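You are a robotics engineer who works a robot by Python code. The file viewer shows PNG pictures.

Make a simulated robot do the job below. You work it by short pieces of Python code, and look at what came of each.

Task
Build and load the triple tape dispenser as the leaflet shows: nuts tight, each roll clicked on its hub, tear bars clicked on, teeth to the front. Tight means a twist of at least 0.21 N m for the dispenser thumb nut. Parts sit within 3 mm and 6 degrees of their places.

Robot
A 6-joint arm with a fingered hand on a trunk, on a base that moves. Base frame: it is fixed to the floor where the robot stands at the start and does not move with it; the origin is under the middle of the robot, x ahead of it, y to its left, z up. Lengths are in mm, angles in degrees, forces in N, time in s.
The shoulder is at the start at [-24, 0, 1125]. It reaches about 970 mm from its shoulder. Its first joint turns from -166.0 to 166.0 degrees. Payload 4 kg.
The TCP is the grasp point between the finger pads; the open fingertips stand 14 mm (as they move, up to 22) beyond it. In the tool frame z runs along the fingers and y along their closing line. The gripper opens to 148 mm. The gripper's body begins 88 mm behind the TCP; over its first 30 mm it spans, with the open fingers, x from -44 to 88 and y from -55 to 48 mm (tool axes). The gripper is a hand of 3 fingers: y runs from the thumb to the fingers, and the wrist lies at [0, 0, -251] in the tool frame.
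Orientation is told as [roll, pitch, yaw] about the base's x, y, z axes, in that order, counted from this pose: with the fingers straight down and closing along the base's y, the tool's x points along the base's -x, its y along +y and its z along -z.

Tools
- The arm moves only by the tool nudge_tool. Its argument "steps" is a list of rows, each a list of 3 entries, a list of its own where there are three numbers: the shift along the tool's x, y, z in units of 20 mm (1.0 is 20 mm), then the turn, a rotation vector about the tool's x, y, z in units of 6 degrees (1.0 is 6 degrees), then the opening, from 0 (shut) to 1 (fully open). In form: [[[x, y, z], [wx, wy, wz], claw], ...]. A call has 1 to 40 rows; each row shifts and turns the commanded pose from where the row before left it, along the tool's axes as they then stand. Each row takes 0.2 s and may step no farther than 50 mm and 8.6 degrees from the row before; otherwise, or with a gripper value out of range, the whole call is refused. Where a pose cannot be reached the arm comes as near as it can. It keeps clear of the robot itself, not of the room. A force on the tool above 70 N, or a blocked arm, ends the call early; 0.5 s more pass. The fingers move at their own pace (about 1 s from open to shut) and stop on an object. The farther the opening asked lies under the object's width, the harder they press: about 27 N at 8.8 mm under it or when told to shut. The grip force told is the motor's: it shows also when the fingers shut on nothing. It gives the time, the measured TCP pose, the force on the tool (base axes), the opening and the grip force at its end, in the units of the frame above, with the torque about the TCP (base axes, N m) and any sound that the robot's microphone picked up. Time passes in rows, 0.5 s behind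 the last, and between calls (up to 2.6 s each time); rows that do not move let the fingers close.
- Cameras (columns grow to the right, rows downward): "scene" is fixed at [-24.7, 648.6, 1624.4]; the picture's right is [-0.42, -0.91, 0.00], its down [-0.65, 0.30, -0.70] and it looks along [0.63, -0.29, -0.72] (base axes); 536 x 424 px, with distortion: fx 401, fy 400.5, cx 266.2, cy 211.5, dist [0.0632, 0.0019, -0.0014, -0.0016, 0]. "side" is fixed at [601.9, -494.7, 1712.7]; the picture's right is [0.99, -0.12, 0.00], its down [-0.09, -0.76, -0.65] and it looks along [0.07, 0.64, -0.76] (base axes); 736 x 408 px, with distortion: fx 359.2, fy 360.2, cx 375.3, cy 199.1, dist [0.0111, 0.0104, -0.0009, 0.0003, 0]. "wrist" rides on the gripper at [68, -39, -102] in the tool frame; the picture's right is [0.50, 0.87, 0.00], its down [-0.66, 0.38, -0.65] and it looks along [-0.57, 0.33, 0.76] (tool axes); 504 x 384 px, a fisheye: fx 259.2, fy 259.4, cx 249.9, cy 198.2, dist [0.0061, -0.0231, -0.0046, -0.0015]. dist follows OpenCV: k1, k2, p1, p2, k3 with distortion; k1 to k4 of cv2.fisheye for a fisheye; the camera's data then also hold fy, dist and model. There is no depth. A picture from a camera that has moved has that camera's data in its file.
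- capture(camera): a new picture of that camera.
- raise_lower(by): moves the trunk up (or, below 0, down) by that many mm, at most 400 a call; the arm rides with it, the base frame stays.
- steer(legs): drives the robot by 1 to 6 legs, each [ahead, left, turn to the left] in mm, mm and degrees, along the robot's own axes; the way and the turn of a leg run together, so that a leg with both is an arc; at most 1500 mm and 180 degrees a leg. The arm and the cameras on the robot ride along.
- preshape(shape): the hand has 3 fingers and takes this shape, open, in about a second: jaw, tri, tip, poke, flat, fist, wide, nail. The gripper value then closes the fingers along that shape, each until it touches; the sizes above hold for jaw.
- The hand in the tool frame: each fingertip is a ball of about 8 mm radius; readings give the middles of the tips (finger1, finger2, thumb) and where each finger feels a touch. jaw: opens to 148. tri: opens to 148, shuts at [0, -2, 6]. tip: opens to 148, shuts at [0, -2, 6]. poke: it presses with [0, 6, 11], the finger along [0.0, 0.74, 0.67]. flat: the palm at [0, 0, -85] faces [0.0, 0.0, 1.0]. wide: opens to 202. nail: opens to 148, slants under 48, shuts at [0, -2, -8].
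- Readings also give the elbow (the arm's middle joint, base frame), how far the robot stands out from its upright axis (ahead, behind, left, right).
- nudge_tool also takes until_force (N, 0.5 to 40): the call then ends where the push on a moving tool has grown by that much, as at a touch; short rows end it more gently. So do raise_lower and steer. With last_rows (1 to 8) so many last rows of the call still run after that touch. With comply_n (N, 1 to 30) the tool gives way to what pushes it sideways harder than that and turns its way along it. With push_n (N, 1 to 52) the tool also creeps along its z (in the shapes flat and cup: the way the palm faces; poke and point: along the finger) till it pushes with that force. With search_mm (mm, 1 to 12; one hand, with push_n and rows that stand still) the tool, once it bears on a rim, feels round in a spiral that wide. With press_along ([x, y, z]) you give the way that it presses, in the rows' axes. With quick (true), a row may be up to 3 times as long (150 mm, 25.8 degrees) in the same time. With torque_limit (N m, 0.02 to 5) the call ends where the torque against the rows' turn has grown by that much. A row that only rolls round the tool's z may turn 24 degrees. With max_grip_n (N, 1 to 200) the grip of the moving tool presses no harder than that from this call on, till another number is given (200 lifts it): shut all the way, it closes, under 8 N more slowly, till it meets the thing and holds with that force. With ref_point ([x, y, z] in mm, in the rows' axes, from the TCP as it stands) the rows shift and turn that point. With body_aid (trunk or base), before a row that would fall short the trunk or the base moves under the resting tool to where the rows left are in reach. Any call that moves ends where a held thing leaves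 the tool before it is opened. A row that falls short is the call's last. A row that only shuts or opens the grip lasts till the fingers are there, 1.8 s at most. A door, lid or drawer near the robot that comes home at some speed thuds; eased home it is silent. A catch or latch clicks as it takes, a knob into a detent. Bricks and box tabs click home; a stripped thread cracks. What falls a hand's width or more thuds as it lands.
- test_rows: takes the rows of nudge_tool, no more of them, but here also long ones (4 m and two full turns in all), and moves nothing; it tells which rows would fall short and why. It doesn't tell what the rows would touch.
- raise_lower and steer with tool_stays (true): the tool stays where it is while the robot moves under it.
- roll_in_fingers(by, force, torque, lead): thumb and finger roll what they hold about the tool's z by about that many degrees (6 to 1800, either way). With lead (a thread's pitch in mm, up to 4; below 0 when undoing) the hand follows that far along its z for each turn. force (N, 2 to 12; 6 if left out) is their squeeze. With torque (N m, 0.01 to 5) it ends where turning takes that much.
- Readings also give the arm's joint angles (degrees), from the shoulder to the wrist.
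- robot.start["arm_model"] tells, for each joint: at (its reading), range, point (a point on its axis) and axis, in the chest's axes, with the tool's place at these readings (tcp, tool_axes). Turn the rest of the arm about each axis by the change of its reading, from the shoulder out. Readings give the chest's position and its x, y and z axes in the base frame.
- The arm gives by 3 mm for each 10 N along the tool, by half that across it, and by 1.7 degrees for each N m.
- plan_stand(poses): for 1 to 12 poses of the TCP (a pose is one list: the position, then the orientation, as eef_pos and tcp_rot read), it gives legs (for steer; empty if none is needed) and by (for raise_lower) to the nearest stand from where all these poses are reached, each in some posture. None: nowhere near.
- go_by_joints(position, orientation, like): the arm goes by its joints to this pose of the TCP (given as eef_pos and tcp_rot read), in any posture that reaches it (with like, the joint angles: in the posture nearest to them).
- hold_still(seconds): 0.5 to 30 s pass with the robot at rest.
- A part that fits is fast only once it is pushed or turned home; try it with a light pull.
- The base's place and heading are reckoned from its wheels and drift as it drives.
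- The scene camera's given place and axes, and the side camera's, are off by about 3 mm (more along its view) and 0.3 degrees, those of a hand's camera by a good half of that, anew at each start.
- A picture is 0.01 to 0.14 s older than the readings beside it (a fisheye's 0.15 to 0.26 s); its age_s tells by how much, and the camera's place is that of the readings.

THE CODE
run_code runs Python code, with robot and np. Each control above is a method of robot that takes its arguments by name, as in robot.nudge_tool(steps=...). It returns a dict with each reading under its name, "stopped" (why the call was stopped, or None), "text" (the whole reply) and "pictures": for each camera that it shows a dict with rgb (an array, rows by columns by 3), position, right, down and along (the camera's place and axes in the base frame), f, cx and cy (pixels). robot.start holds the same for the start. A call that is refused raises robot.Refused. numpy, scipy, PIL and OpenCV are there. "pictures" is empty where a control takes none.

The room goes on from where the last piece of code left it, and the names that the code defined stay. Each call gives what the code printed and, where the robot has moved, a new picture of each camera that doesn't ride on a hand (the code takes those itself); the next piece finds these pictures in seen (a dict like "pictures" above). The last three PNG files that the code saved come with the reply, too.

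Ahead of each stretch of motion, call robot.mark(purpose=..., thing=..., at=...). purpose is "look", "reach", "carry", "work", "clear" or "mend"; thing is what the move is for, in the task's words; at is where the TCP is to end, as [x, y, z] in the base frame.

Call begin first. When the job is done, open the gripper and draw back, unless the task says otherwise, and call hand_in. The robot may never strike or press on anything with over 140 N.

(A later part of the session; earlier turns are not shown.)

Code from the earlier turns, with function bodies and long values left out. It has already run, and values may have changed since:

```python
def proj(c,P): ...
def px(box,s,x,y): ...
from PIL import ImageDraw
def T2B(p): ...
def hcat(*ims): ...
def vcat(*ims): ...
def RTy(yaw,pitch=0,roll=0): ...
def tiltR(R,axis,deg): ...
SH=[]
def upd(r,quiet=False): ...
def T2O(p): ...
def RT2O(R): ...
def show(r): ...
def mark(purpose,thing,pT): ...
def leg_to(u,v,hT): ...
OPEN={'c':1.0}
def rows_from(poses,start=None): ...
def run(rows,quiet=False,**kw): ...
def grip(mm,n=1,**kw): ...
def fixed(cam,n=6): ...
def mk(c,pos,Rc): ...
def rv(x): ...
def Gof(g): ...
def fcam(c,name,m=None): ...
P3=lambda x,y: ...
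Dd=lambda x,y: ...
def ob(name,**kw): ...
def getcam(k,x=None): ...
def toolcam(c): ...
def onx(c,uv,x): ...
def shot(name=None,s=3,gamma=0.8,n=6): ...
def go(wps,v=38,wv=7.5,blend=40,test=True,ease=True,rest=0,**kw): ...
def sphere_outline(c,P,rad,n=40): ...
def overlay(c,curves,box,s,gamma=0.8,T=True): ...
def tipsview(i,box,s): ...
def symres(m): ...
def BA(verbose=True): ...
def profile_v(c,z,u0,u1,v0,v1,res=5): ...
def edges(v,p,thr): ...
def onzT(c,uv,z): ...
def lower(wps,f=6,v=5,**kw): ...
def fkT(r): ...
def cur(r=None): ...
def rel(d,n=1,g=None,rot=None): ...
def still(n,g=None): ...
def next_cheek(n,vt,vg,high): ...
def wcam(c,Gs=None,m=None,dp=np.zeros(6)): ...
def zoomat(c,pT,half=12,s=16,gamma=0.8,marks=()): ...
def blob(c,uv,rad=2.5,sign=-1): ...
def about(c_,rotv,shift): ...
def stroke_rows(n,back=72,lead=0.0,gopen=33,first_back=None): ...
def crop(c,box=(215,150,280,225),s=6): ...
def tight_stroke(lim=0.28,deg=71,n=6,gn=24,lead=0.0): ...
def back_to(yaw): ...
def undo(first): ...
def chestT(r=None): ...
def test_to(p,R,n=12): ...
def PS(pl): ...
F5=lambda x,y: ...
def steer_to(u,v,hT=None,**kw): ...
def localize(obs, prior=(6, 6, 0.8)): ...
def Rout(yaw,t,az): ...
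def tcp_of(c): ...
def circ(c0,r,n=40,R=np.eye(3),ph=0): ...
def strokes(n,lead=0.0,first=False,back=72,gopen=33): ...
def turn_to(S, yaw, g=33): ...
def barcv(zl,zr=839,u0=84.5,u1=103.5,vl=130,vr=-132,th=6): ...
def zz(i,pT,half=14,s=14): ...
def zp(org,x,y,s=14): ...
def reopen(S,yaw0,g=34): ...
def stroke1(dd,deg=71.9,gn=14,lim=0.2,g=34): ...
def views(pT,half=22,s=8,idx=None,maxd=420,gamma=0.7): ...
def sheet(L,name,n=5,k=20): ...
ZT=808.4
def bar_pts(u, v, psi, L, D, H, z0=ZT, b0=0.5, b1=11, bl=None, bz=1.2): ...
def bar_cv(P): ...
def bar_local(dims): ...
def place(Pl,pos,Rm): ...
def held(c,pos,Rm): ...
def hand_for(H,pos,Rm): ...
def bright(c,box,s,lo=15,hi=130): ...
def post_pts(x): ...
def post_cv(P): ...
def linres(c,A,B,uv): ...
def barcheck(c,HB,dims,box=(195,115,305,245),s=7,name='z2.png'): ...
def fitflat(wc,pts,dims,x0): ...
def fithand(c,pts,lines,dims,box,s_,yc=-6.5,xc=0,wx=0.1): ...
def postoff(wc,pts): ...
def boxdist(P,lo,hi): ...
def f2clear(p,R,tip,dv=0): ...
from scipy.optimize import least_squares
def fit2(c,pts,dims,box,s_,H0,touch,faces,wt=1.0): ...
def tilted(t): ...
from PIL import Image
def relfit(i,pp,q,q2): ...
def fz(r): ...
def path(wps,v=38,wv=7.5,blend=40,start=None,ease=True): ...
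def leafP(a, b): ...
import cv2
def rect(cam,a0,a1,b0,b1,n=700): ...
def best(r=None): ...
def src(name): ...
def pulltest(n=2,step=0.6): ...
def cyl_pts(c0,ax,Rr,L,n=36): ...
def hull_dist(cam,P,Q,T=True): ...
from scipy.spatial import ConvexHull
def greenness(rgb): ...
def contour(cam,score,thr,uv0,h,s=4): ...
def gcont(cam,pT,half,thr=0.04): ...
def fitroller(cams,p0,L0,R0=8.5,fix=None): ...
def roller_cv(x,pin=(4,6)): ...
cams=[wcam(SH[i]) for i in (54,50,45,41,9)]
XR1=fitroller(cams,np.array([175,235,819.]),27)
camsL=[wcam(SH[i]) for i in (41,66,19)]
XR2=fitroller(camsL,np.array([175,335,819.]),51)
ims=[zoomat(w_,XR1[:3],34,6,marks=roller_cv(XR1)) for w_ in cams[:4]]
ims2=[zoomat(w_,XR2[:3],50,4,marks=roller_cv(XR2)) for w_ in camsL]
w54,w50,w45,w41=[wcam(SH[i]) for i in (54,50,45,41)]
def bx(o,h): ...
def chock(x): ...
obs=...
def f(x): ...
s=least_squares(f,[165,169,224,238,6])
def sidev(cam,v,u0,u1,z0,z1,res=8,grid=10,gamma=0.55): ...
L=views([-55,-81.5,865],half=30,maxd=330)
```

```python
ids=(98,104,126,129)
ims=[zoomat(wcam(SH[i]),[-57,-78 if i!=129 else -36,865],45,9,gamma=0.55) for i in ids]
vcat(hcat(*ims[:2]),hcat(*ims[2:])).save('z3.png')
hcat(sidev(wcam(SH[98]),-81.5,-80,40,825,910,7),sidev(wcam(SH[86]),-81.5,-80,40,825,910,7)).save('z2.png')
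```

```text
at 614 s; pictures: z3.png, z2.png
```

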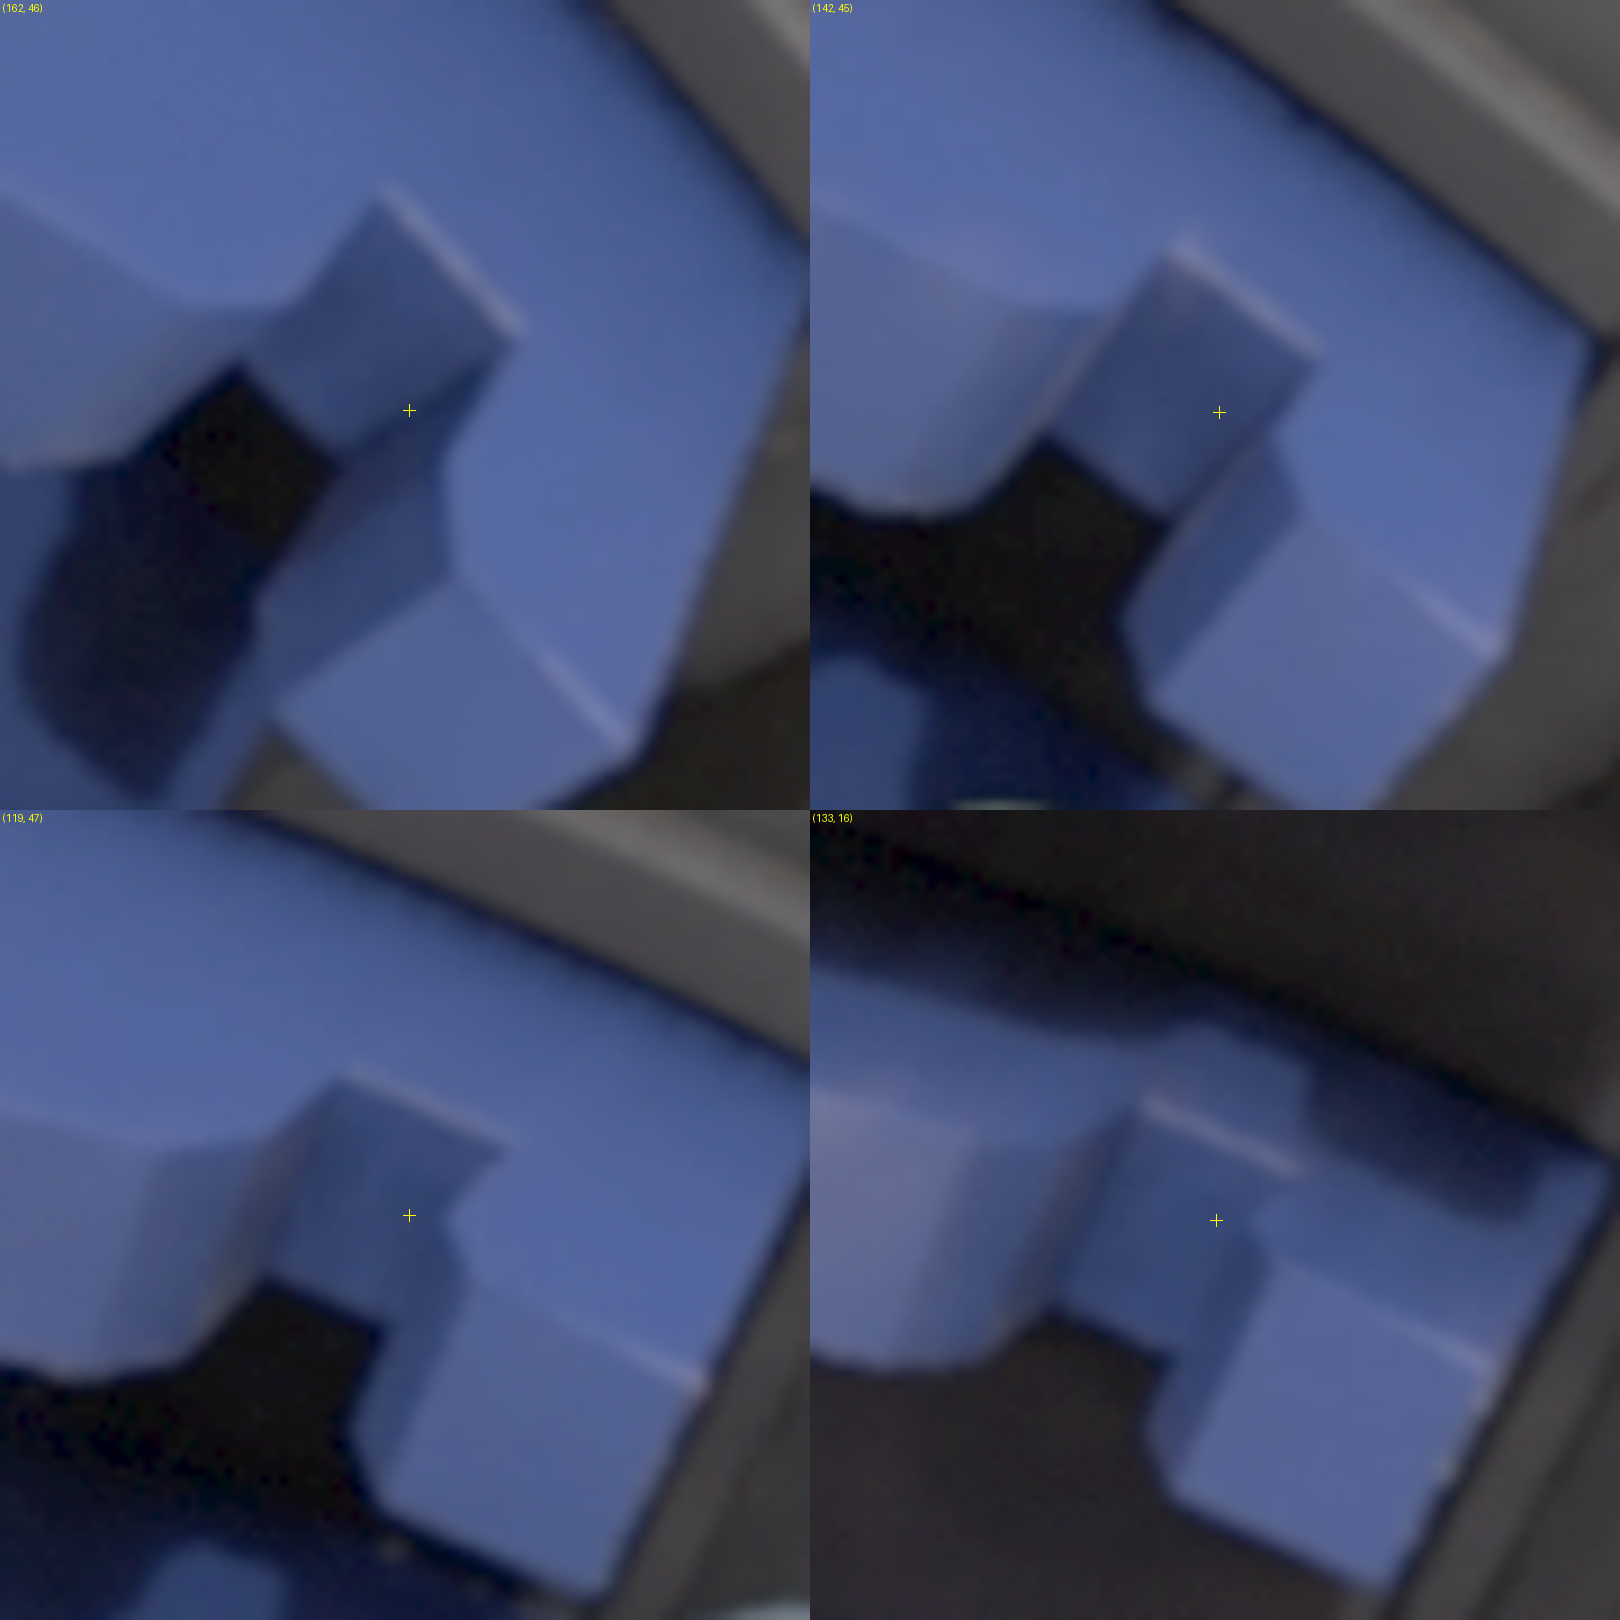

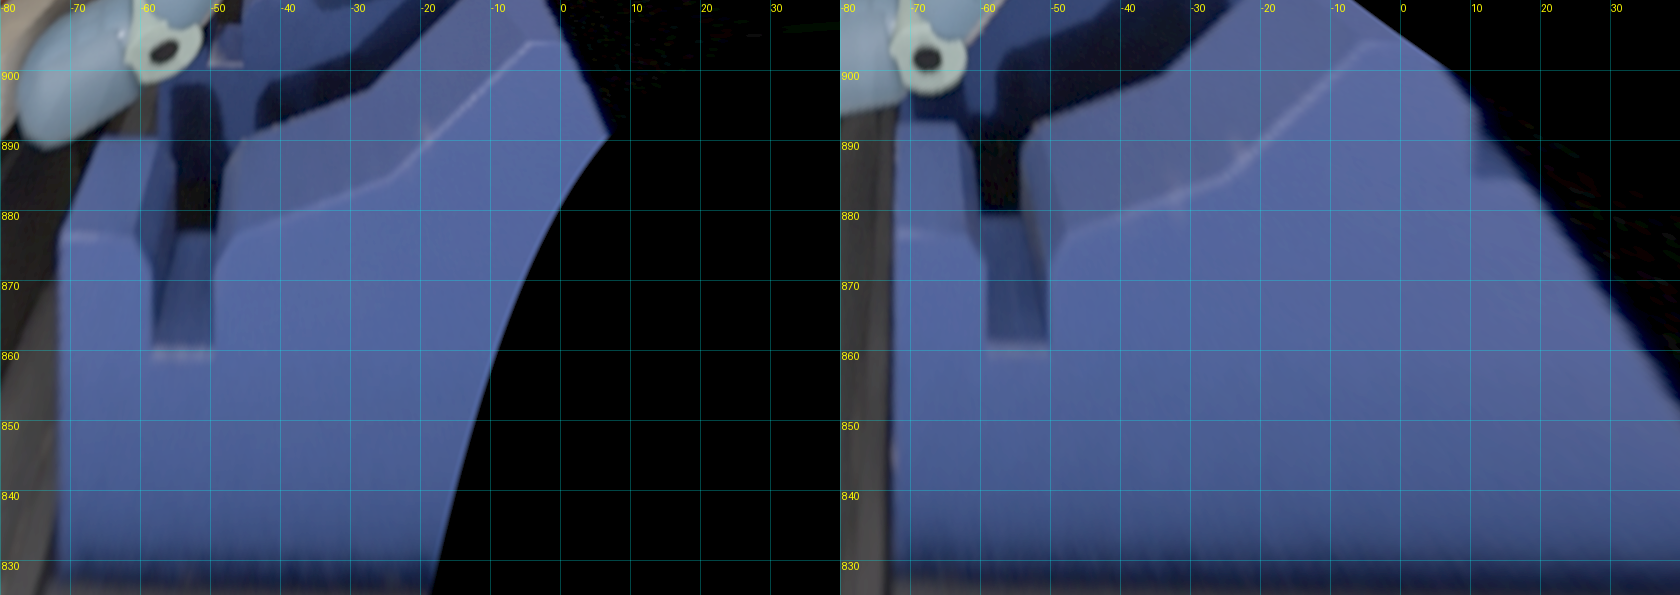

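```python
ob_={98:((162,46),dict(bBo=(383,185),bFo=(523,330),mFo=(455,578),nFo=(637,755),mBo=(185,300),bBi=(240,358),bFi=(340,467),mFi=(270,705))),
     104:((142,45),dict(bBo=(1178-810,240),bFo=(1322-810,355),mFo=(1302-810,512),nFo=(1503-810,660),mBo=(1020-810,305),bBi=(1043-810,437),bFi=(1168-810,525),mFi=(1150-810,705))),
     126:((119,47),dict(bBo=(342,1070-810),bFo=(515,1142-810),mFo=(470,1280-810),nFo=(707,1387-810),mBo=(160,1150-810),bBi=(265,1278-810),bFi=(385,1332-810),mFi=(385,1505-810),nFi=(605,1600-810)))}
def notch(x,vo,vi):
    uc,wd,zb,zt,fl,un=x
    d={}
    for s_,v in (('o',vo),('i',vi)):
        d.update({'bB'+s_:[uc+wd/2,v,zb],'bF'+s_:[uc-wd/2,v,zb],'mF'+s_:[uc-wd/2-fl,v,zt],'mB'+s_:[uc+wd/2+fl,v,zt],'nF'+s_:[un,v,zt]})
    return d
def f(x):
    K=notch(x[:6],x[6],x[7])
    return np.concatenate([proj(wcam(SH[i]),T2B(K[k]))-px(bx(o,45),9,*q) for i,(o,D_) in ob_.items() for k,q in D_.items()]+[[(x[7]-x[6]-12)*3]])
s=least_squares(f,[-54.5,9,860,876,2.5,-72,-81.5,-69.5]);print(s.x.round(1),np.abs(s.fun).max().round(1),s.fun.std().round(2))
J=s.jac;print(np.sqrt(np.diag(np.linalg.inv(J.T@J))).round(2))
XN=s.x
```

```text
[-54.4   8.3 857.2 874.1   3.4 -72.8 -80.3 -68.5] 3.4 0.94
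[0.09 0.26 0.58 0.48 0.19 0.21 0.25 0.31]
at 614 s; pictures: none, as the robot has not moved
```

```python
sc=fcam(fixed('scene'),'scene'); sd=fcam(fixed('side'),'side')
for p0,L0 in [([177.5,231.1,817.4],28),([177.5,328.7,817.4],52),([177.5,426.3,817.4],28)]:
    fitroller([sc,sd],np.array(p0),L0,fix={2:817.4})
test_to([168,231,900],RTy(90)); test_to([168,231,816],RTy(90)); test_to([168,329,816],RTy(90)); test_to([168,426,816],RTy(90))
def Rpl(t): return tiltR(RTy(90),[0,1,0],t)
print(Rpl(22)@[0,0,-1])
for v in (-53.6,0.4,54.4): test_to([-66,v,870],Rpl(22))
```

```text
[176.1 229.2 817.4  -0.1   9.1  24.9] 0.15
[176.4 329.2 817.4  -0.1   9.2  49.5] 0.13
[176.7 429.2 817.4  -0.2   9.   26.6] 0.18
would fall short: row 6, 8, 10, 12 (row 6: joint 6 at its end (1 is at the shoulder); short by 11.0 mm and 2.0 degrees; another posture of the arm reaches the last pose; with body_aid the robot looks for a place from which the rows are in reach)
would fall short: row 7, 9, 11 (row 7: joint 6 at its end (1 is at the shoulder); short by 20.0 mm and 2.0 degrees; another posture of the arm reaches the last pose; with body_aid the robot looks for a place from which the rows are in reach)
would fall short: row 5, 7, 9, 11 (row 5: joint 6 at its end (1 is at the shoulder); short by 25.0 mm and 2.0 degrees; another posture of the arm reaches the last pose; with body_aid the robot looks for a place from which the rows are in reach)
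would fall short: row 4, 6, 8, 9, 10, 11, 12 (row 4: joint 6 at its end (1 is at the shoulder); short by 32.0 mm and 2.0 degrees; another posture of the arm reaches the last pose; with body_aid the robot looks for a place from which the rows are in reach)
[0.37 0.   0.93]
every row is in reach
every row is in reach
every row is in reach
at 614 s; pictures: scene, side
```

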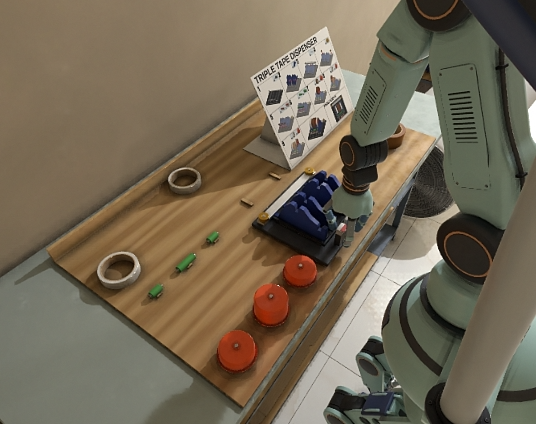

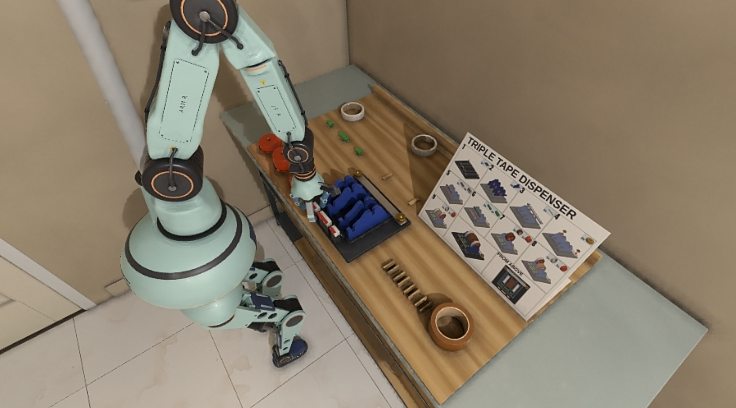

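```python
p,R=cur()
mark('reach','short roller',[186,229.3,815.5])
r=go([(p+[0,0,45],R,None),([-20,130,950],RTy(-205),None),([120,205,925],RTy(-130),None),([186,229.3,872],RTy(-90),None)],v=30,wv=8.3,blend=25,rest=1)
def preshape(s_):
    r=robot.preshape(shape=s_); OPEN['c']=1.0; return upd(r)
r=preshape('nail')
c=shot(); wc=wcam(c)
XR=fitroller([wc],np.array([177,229.3,817.4]),27,fix={2:817.4})
zoomat(wc,XR[:3],50,8,marks=roller_cv(XR,(3.8,5.5))).save('z2.png')
```

```text
t 619.6 T pos [186.7 229.5 870.4] rpy [ -0.1   0.1 -90.1] F(T) [-0.4  0.7  0.4] M(T) [-0.02 -0.01  0.02] w 45.8 grip 0.0 stop: None
   tips [[27.4, 14.3, 6.1], [-27.2, 15.8, 5.9], [-0.3, -31.1, 6.5]] q [-10.1, 41.2, 0.0, 87.6, -1.8, 43.9, 9.1] {"joints allow a turn about the tool's z of": [160.0, -180.0], 'stops so far': 1}
t 620.5 T pos [186.9 229.6 870.5] rpy [ -0.1   0.  -90.2] F(T) [ 0.4  0.5 -0.1] M(T) [-0.04 -0.    0.02] w 139.9 grip 0.0 stop: None
   tips [[70.3, 40.4, 6.2], [-70.3, 39.5, 6.0], [-0.3, -80.5, 6.9]] q [-10.1, 41.2, 0.0, 87.6, -1.8, 43.8, 9.2] {'stops so far': 1}
shot 131 6 cam [600.8 536.6 972. ]
[178.3 228.4 817.4   0.1   9.1  27.2] 0.16
at 621 s; pictures: scene, side, z2.png
```

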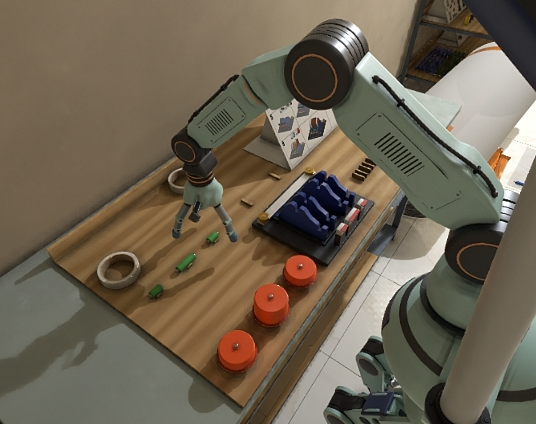

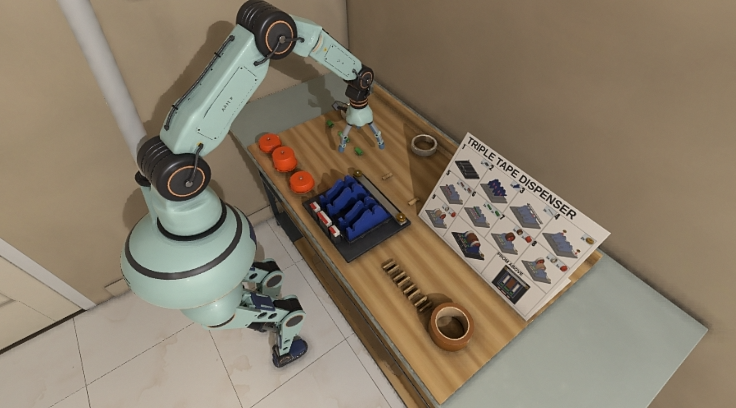

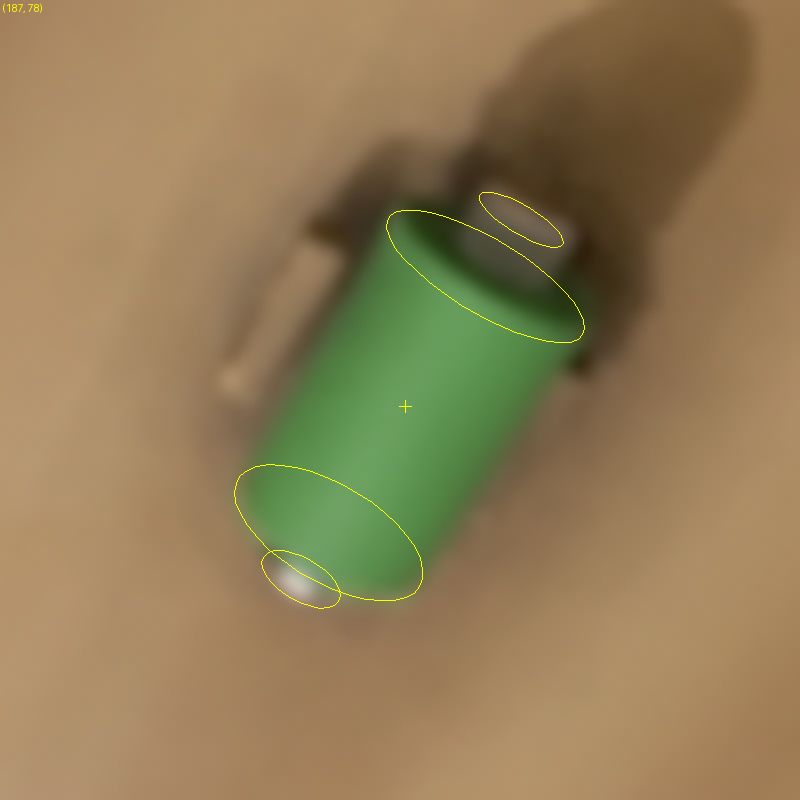

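```python
Rg=RTy(-90)
r=go([(np.array([187.0,228.7,845]),Rg,48),(np.array([187.0,228.7,819]),Rg,48)],v=7,blend=5,rest=3)
c=shot(); wc=wcam(c)
XR=fitroller([wc],XR[:3],27,fix={2:817.4})
zoomat(wc,XR[:3],75,6,marks=roller_cv(XR,(4.2,5.5))).save('z2.png')
```

```text
t 623.2 T pos [186.9 228.2 819.5] rpy [ -0.1   0.  -90.2] F(T) [ 0.5  0.7 -0.4] M(T) [0.04 0.05 0.03] w 48.5 grip 0.0 stop: None
   tips [[27.1, 15.4, -8.8], [-27.2, 15.1, -7.8], [-0.4, -32.4, -7.9]] q [-9.9, 46.6, 0.0, 86.9, -2.0, 39.2, 9.2] {'mean force': [0.1, 0.31, -0.2], "joints allow a turn about the tool's z of": [160.0, -180.0], 'stops so far': 1}
shot 132 6 cam [600.6 535.3 921.5]
[177.6 227.6 817.4   0.4   8.9  26.8] 0.1
at 623 s; pictures: scene, side, z2.png
```

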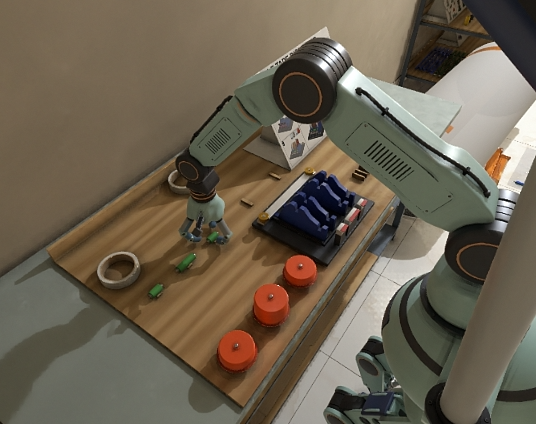

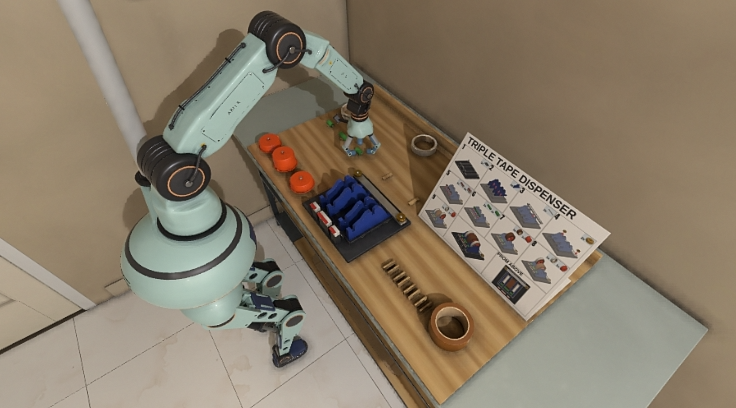

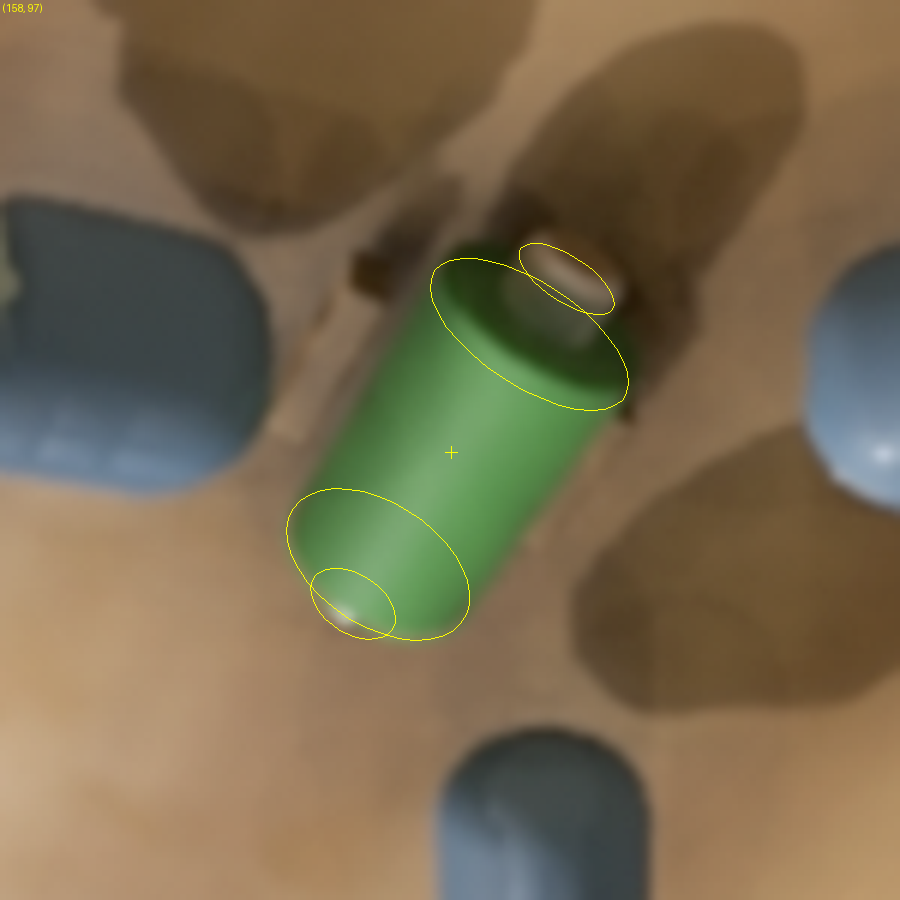

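```python
p,R=cur()
r=run(rel(np.array([190.3,228.3,815.4])-p,3)+still(2))
r=run(still(1,0)+still(3,0),max_grip_n=8)
c=shot(); wc=wcam(c)
zoomat(wc,XR[:3],75,6,marks=roller_cv(np.r_[177.6,228.3,817.4,0,9,28],(4.2,5.5))).save('z2.png')
```

```text
t 624.3 T pos [189.9 228.  815.3] rpy [ -0.1   0.  -90.2] F(T) [-0.   0.1  0.2] M(T) [ 0.01  0.   -0.03] w 48.5 grip 0.1 stop: None
   tips [[27.1, 15.4, -8.8], [-27.2, 15.1, -7.8], [-0.4, -32.4, -7.9]] q [-9.8, 47.4, 0.0, 86.0, -2.0, 39.3, 9.1] {'mean force': [0.33, 0.43, 0.01], "joints allow a turn about the tool's z of": [160.0, -180.0], 'stops so far': 1}
t 627.3 T pos [190.1 228.2 814.9] rpy [ -0.2   0.  -90. ] F(T) [ 0.9 -0.2  0.2] M(T) [-0.01 -0.    0.02] w 29.9 grip 8.0 stop: None
   tips [[10.9, 6.9, -8.4], [-9.8, 6.0, -8.4], [0.1, -30.7, -7.7]] q [-9.8, 47.5, 0.0, 85.9, -1.9, 39.4, 9.0] {'mean force': [0.48, 0.16, 0.22], 'touch': [[9.4, 0.9, -1.3], [-7.7, 1.2, -1.6], [-1.1, -25.9, 0.1]], "joints allow a turn about the tool's z of": [160.0, -180.0], 'stops so far': 1}
shot 133 6 cam [605.1 536.8 917. ]
at 627 s; pictures: scene, side, z2.png
```

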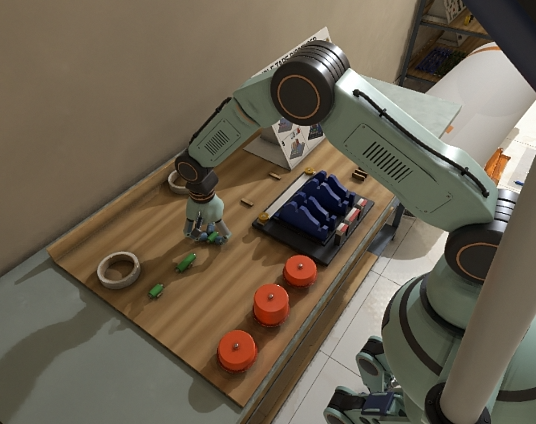

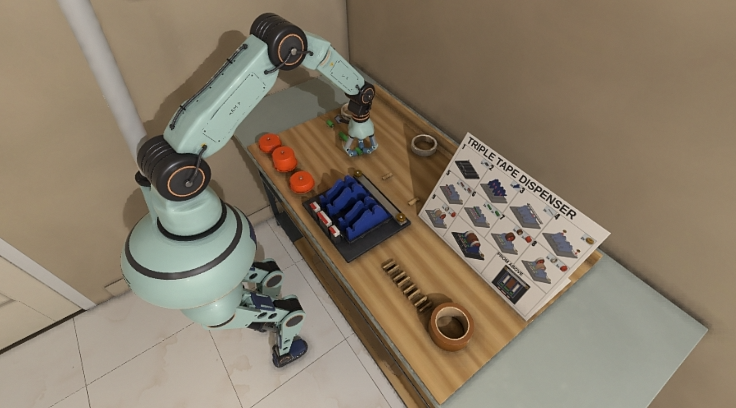

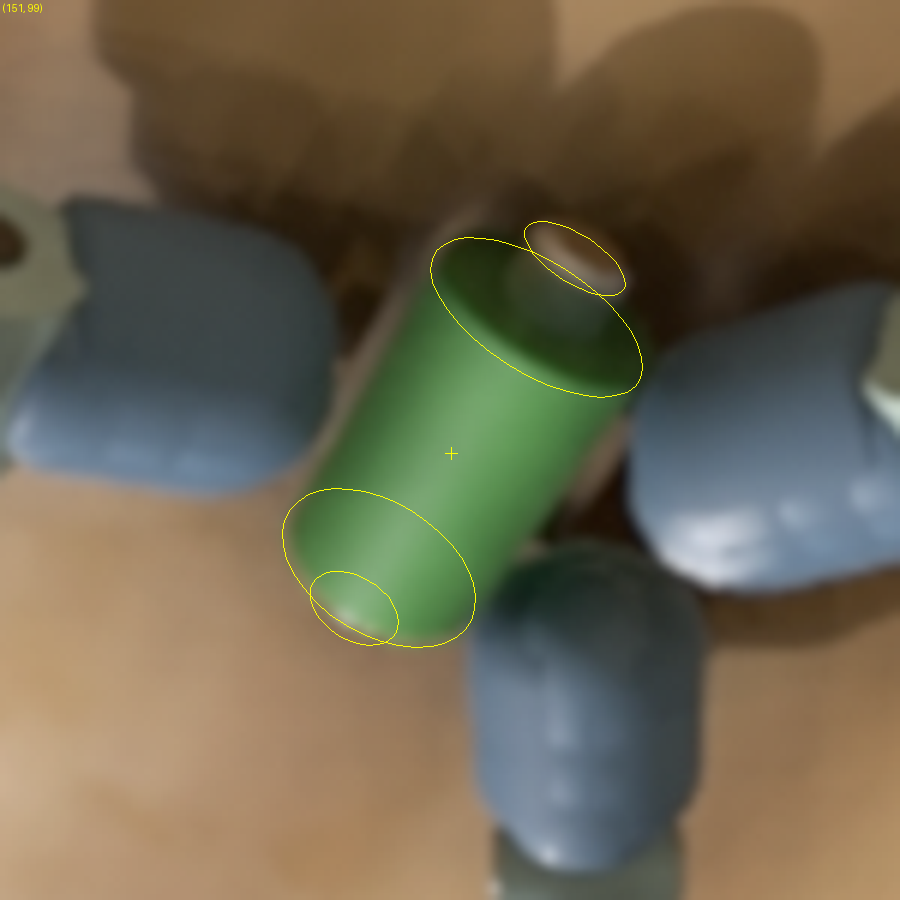

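```python
r=run(rel([0.3,0,1.6],2)+still(4),max_grip_n=8)
c=shot(); wc=wcam(c)
zoomat(wc,XR[:3],75,6,marks=roller_cv(np.r_[177.6,228.3,817.4,0,9,28],(4.2,5.5))).save('z2.png')
```

```text
t 628.6 T pos [190.5 227.9 815.9] rpy [ -0.1   0.  -90.2] F(T) [-0.3  0.1 -3.4] M(T) [ 0.02 -0.05 -0.01] w 29.3 grip 8.0 stop: None
   tips [[10.4, 6.8, -7.5], [-9.8, 6.0, -8.4], [1.1, -30.3, -6.3]] q [-9.8, 47.4, 0.0, 85.9, -2.0, 39.4, 9.1] {'mean force': [0.49, 0.17, -3.79], 'touch': [[9.0, 1.2, -1.3], [-6.7, 1.3, -0.8], [-1.1, -25.3, 0.2]], "joints allow a turn about the tool's z of": [160.0, -180.0], 'stops so far': 1}
shot 134 6 cam [604.2 538.1 917.6]
at 629 s; pictures: scene, side, z2.png
```

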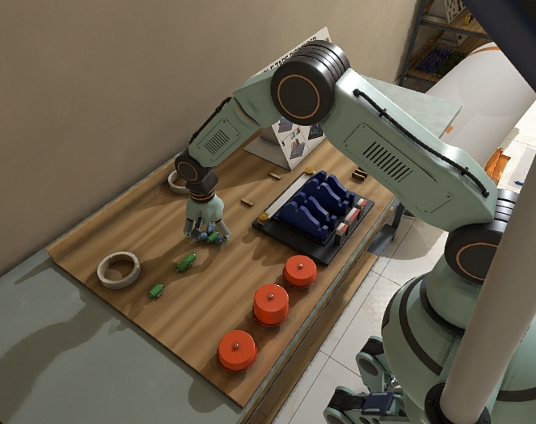

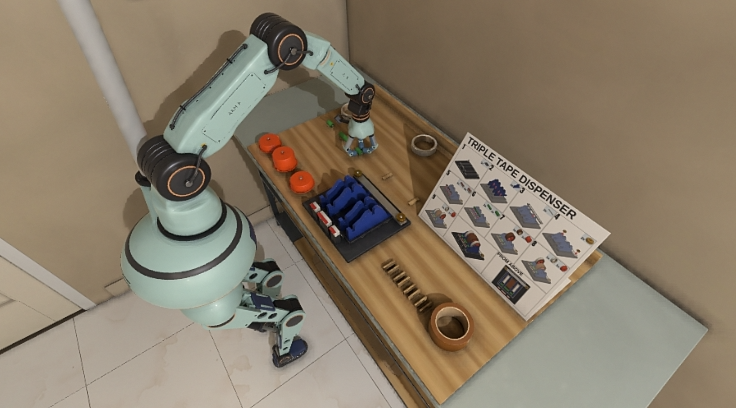

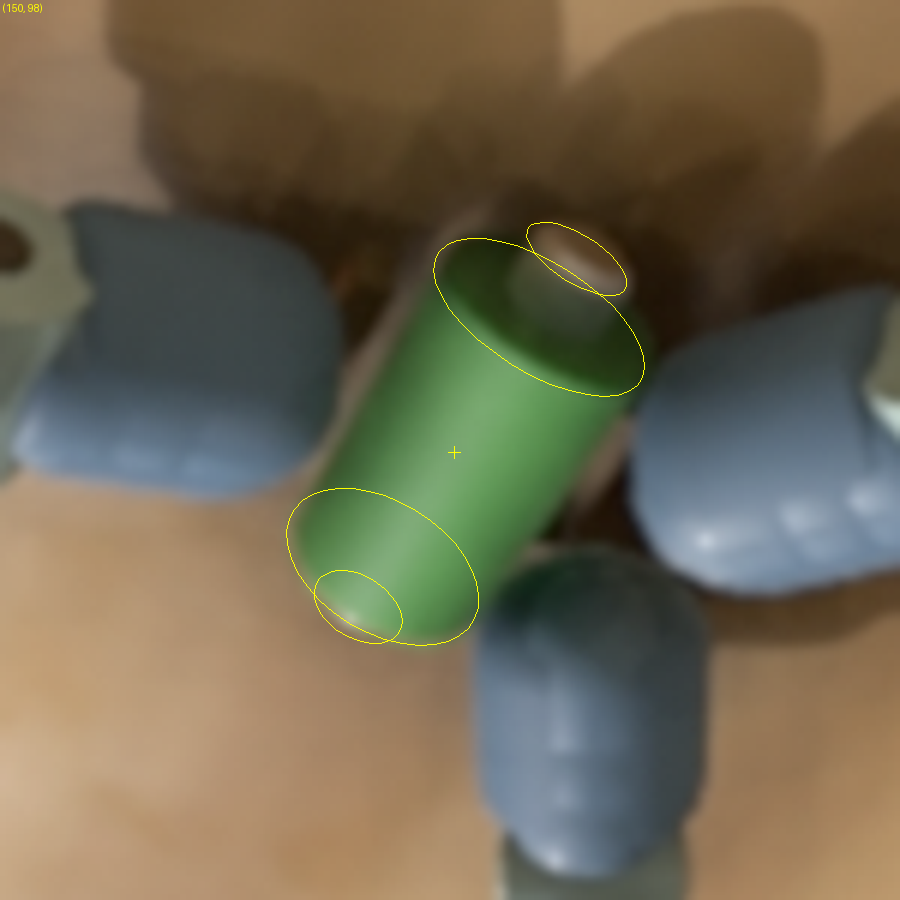

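```python
r=run(still(4),max_grip_n=2)
r=run(still(5),max_grip_n=6)
c=shot(); wc=wcam(c)
zoomat(wc,XR[:3],75,6,marks=roller_cv(np.r_[177.6,228.3,817.4,0,9,28],(4.2,5.5))).save('z2.png')
```

```text
t 629.7 T pos [191.  228.3 817.9] rpy [ -0.1   0.  -90.2] F(T) [ 0.2  0.1 -1.1] M(T) [ 0.03 -0.03  0.01] w 28.6 grip 2.8 stop: stopped in row 4: the held thing left the tool; the commanded pose is now the measured one
   tips [[7.6, 4.9, -8.8], [-7.0, 4.4, -10.3], [0.5, -30.0, -8.0]] q [-9.8, 47.2, 0.0, 85.9, -1.9, 39.6, 9.1] {'mean force': [-0.24, -0.14, -2.64], "joints allow a turn about the tool's z of": [160.0, -180.0], 'stops so far': 1, 'stopped in row 4': 'the held thing left the tool; the commanded pose is now the measured one'}
t 631.4 T pos [191.1 228.3 817.9] rpy [ -0.1   0.  -90.2] F(T) [-0.  -0.2  0. ] M(T) [ 0.01  0.   -0.02] w 22.4 grip 5.4 stop: None
   tips [[5.5, 1.6, -5.9], [-6.4, 1.8, -6.3], [0.3, -31.3, -7.7]] q [-9.8, 47.2, 0.0, 85.9, -1.9, 39.6, 9.1] {'mean force': [0.1, 0.13, 0.3], "joints allow a turn about the tool's z of": [160.0, -180.0], 'stops so far': 1}
shot 135 6 cam [605.7 536.7 919.5]
at 634 s; pictures: scene, side, z2.png
```

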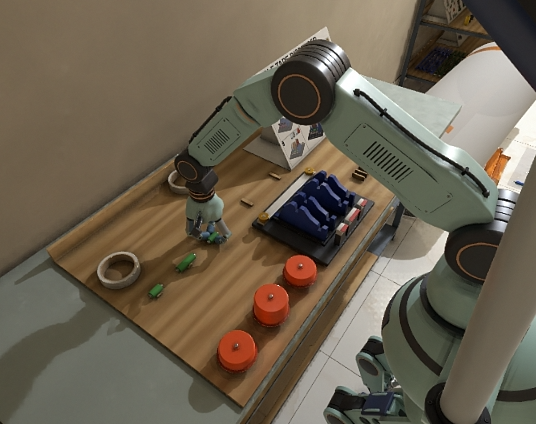

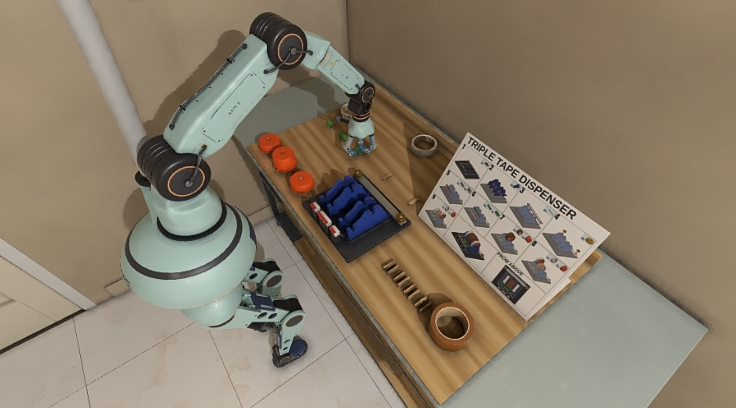

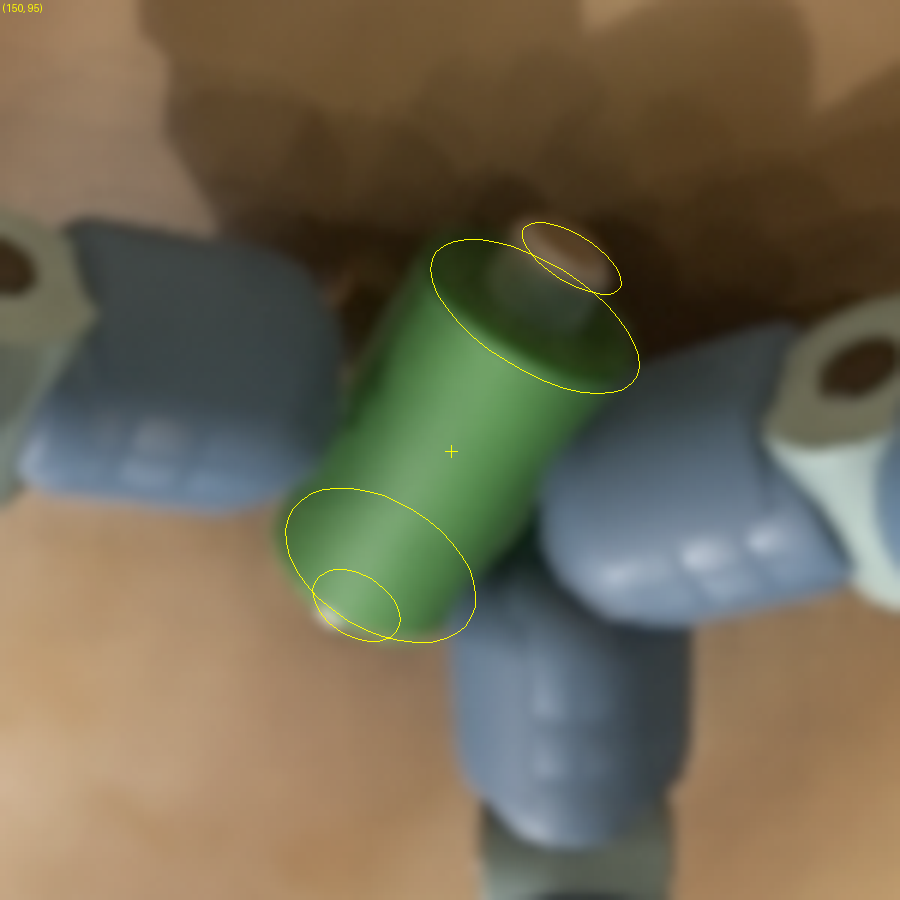

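```python
c0=c
mark('carry','short roller',[-66,-53.6,875])
r=run(rel([0,0,9],3)+still(6),max_grip_n=7)
c=shot(); wc=wcam(c)
bR=(165,110,305,250)
hcat(overlay(wcam(c0),[],bR,6),overlay(wc,[],bR,6)).save('z2.png')
```

```text
t 636.0 T pos [189.7 228.7 827.4] rpy [ -0.1   0.  -90.2] F(T) [-0.1 -0.2  0.3] M(T) [0.03 0.01 0.  ] w 22.4 grip 7.1 stop: None
   tips [[6.0, 0.4, -7.5], [-6.5, 1.6, -7.5], [-0.2, -28.3, -7.6]] q [-9.9, 46.2, 0.0, 86.2, -1.9, 40.3, 9.2] {'mean force': [0.03, 0.16, -0.06], 'touch': [None, None, [-0.5, -23.0, -5.2]], "joints allow a turn about the tool's z of": [160.0, -180.0], 'stops so far': 1}
shot 136 6 cam [604.5 538.  929.3]
at 636 s; pictures: scene, side, z2.png
```

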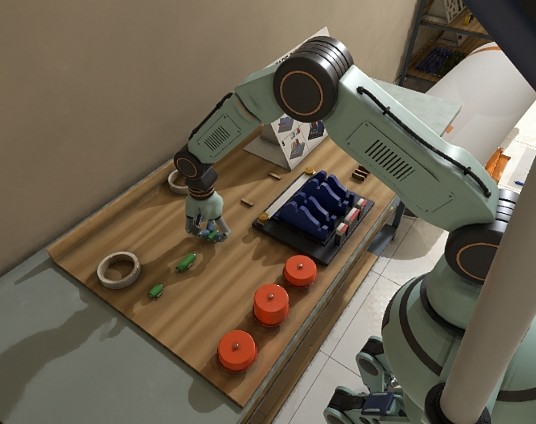

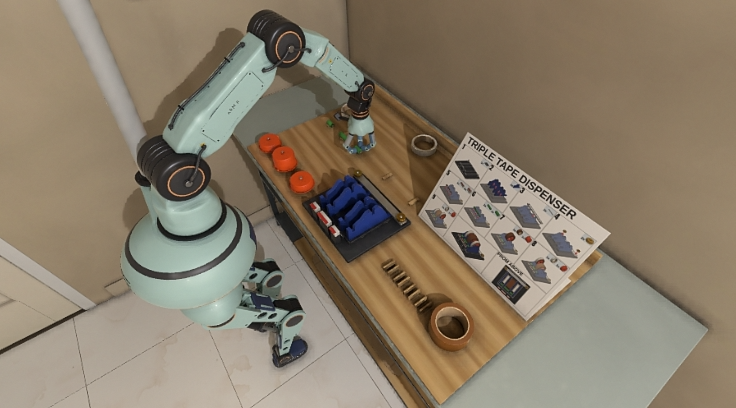

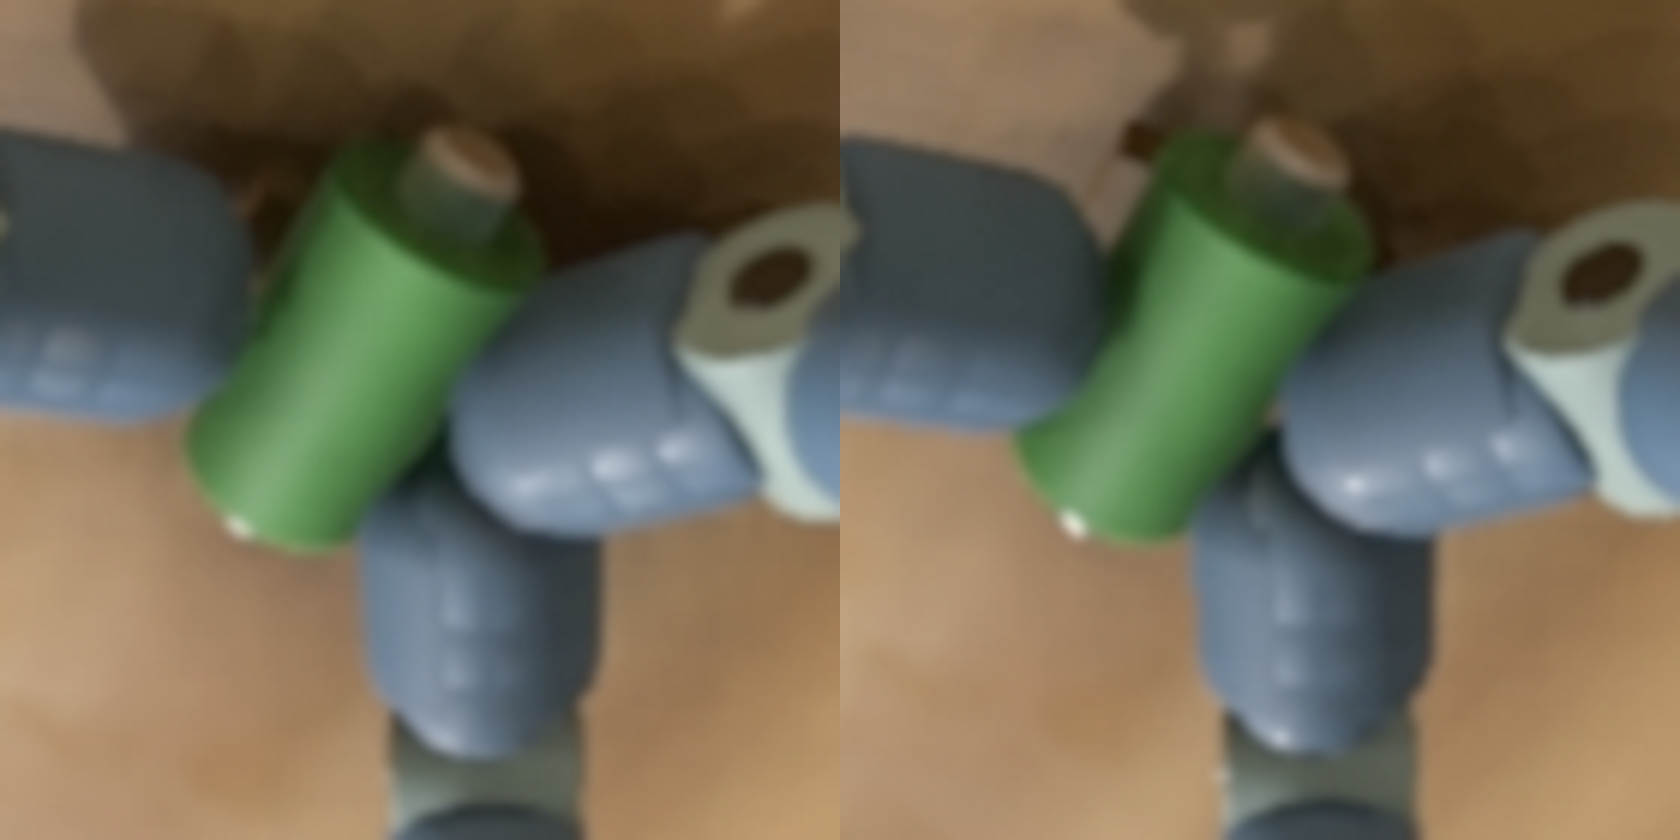

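```python
c0=c
r=robot.hold_still(seconds=2); upd(r)
c=shot(); wc=wcam(c)
def rollhand(c,L,x0=(0,-15,-1.5,0,0),show_=True,wy=0.6):
    tc=toolcam(c); rgb=np.asarray(c['rgb'],float)
    Q=contour(tc,greenness(rgb),0.03,proj(tc,np.array(x0[:3],float)),int(L*1.1+35))
    # drop edge points that border on a (bluish) finger
    blue=((rgb[...,2]-rgb[...,0])>3).astype('uint8'); blue=cv2.dilate(cv2.erode(blue,np.ones((2,2),'uint8')),np.ones((7,7),'uint8'))
    Q=Q[blue[Q[:,1].round().astype(int),Q[:,0].round().astype(int)]==0]
    def mod(x): 
        ax=np.array([1,np.tan(np.radians(x[3])),np.tan(np.radians(x[4]))]);return ax/np.linalg.norm(ax)
    def f(x): return np.r_[hull_dist(tc,np.vstack(cyl_pts(x[:3],mod(x),9.0,L)),Q,T=False)*np.sqrt(60/len(Q)),(x[1]-x0[1])*wy,(x[2]-x0[2])*wy,x[0]*wy*0.5]
    s=least_squares(f,np.array(x0,float),loss='soft_l1',f_scale=0.3);x=s.x;print('in hand',x.round(1),len(Q),np.median(np.abs(s.fun)).round(2))
    cv=cyl_pts(x[:3],mod(x),9,L)+cyl_pts(x[:3],mod(x),4.2,L+11)
    im=overlay(tc,cv+[[q] for q in []],(145,90,325,270),5,T=False)
    return (x[:3].copy(),mod(x)),im
HR0,im0=rollhand(c0,28); HR,im=rollhand(c,28)
hcat(im0,im).save('z2.png')
```

```text
t 638.0 T pos [189.7 228.7 827.4] rpy [ -0.1   0.  -90.2] F(T) [-0.1 -0.   0.3] M(T) [ 0.    0.   -0.02] w 22.4 grip 7.1 stop: None
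   tips [[6.0, 0.4, -7.5], [-6.5, 1.6, -7.5], [-0.2, -28.3, -7.6]] q [-9.9, 46.2, 0.0, 86.2, -1.9, 40.3, 9.2] {'mean force': [0.11, -0.13, -0.31], 'touch': [None, None, [1.0, -23.0, -5.1]], 'stops so far': 1}
shot 137 6 cam [604.5 538.  929.3]
in hand [  2.1 -15.2  -1.5   0.7  16.4] 131 0.35
in hand [  2.1 -15.3  -1.4   1.2  16.3] 129 0.35
at 638 s; pictures: scene, side, z2.png
```

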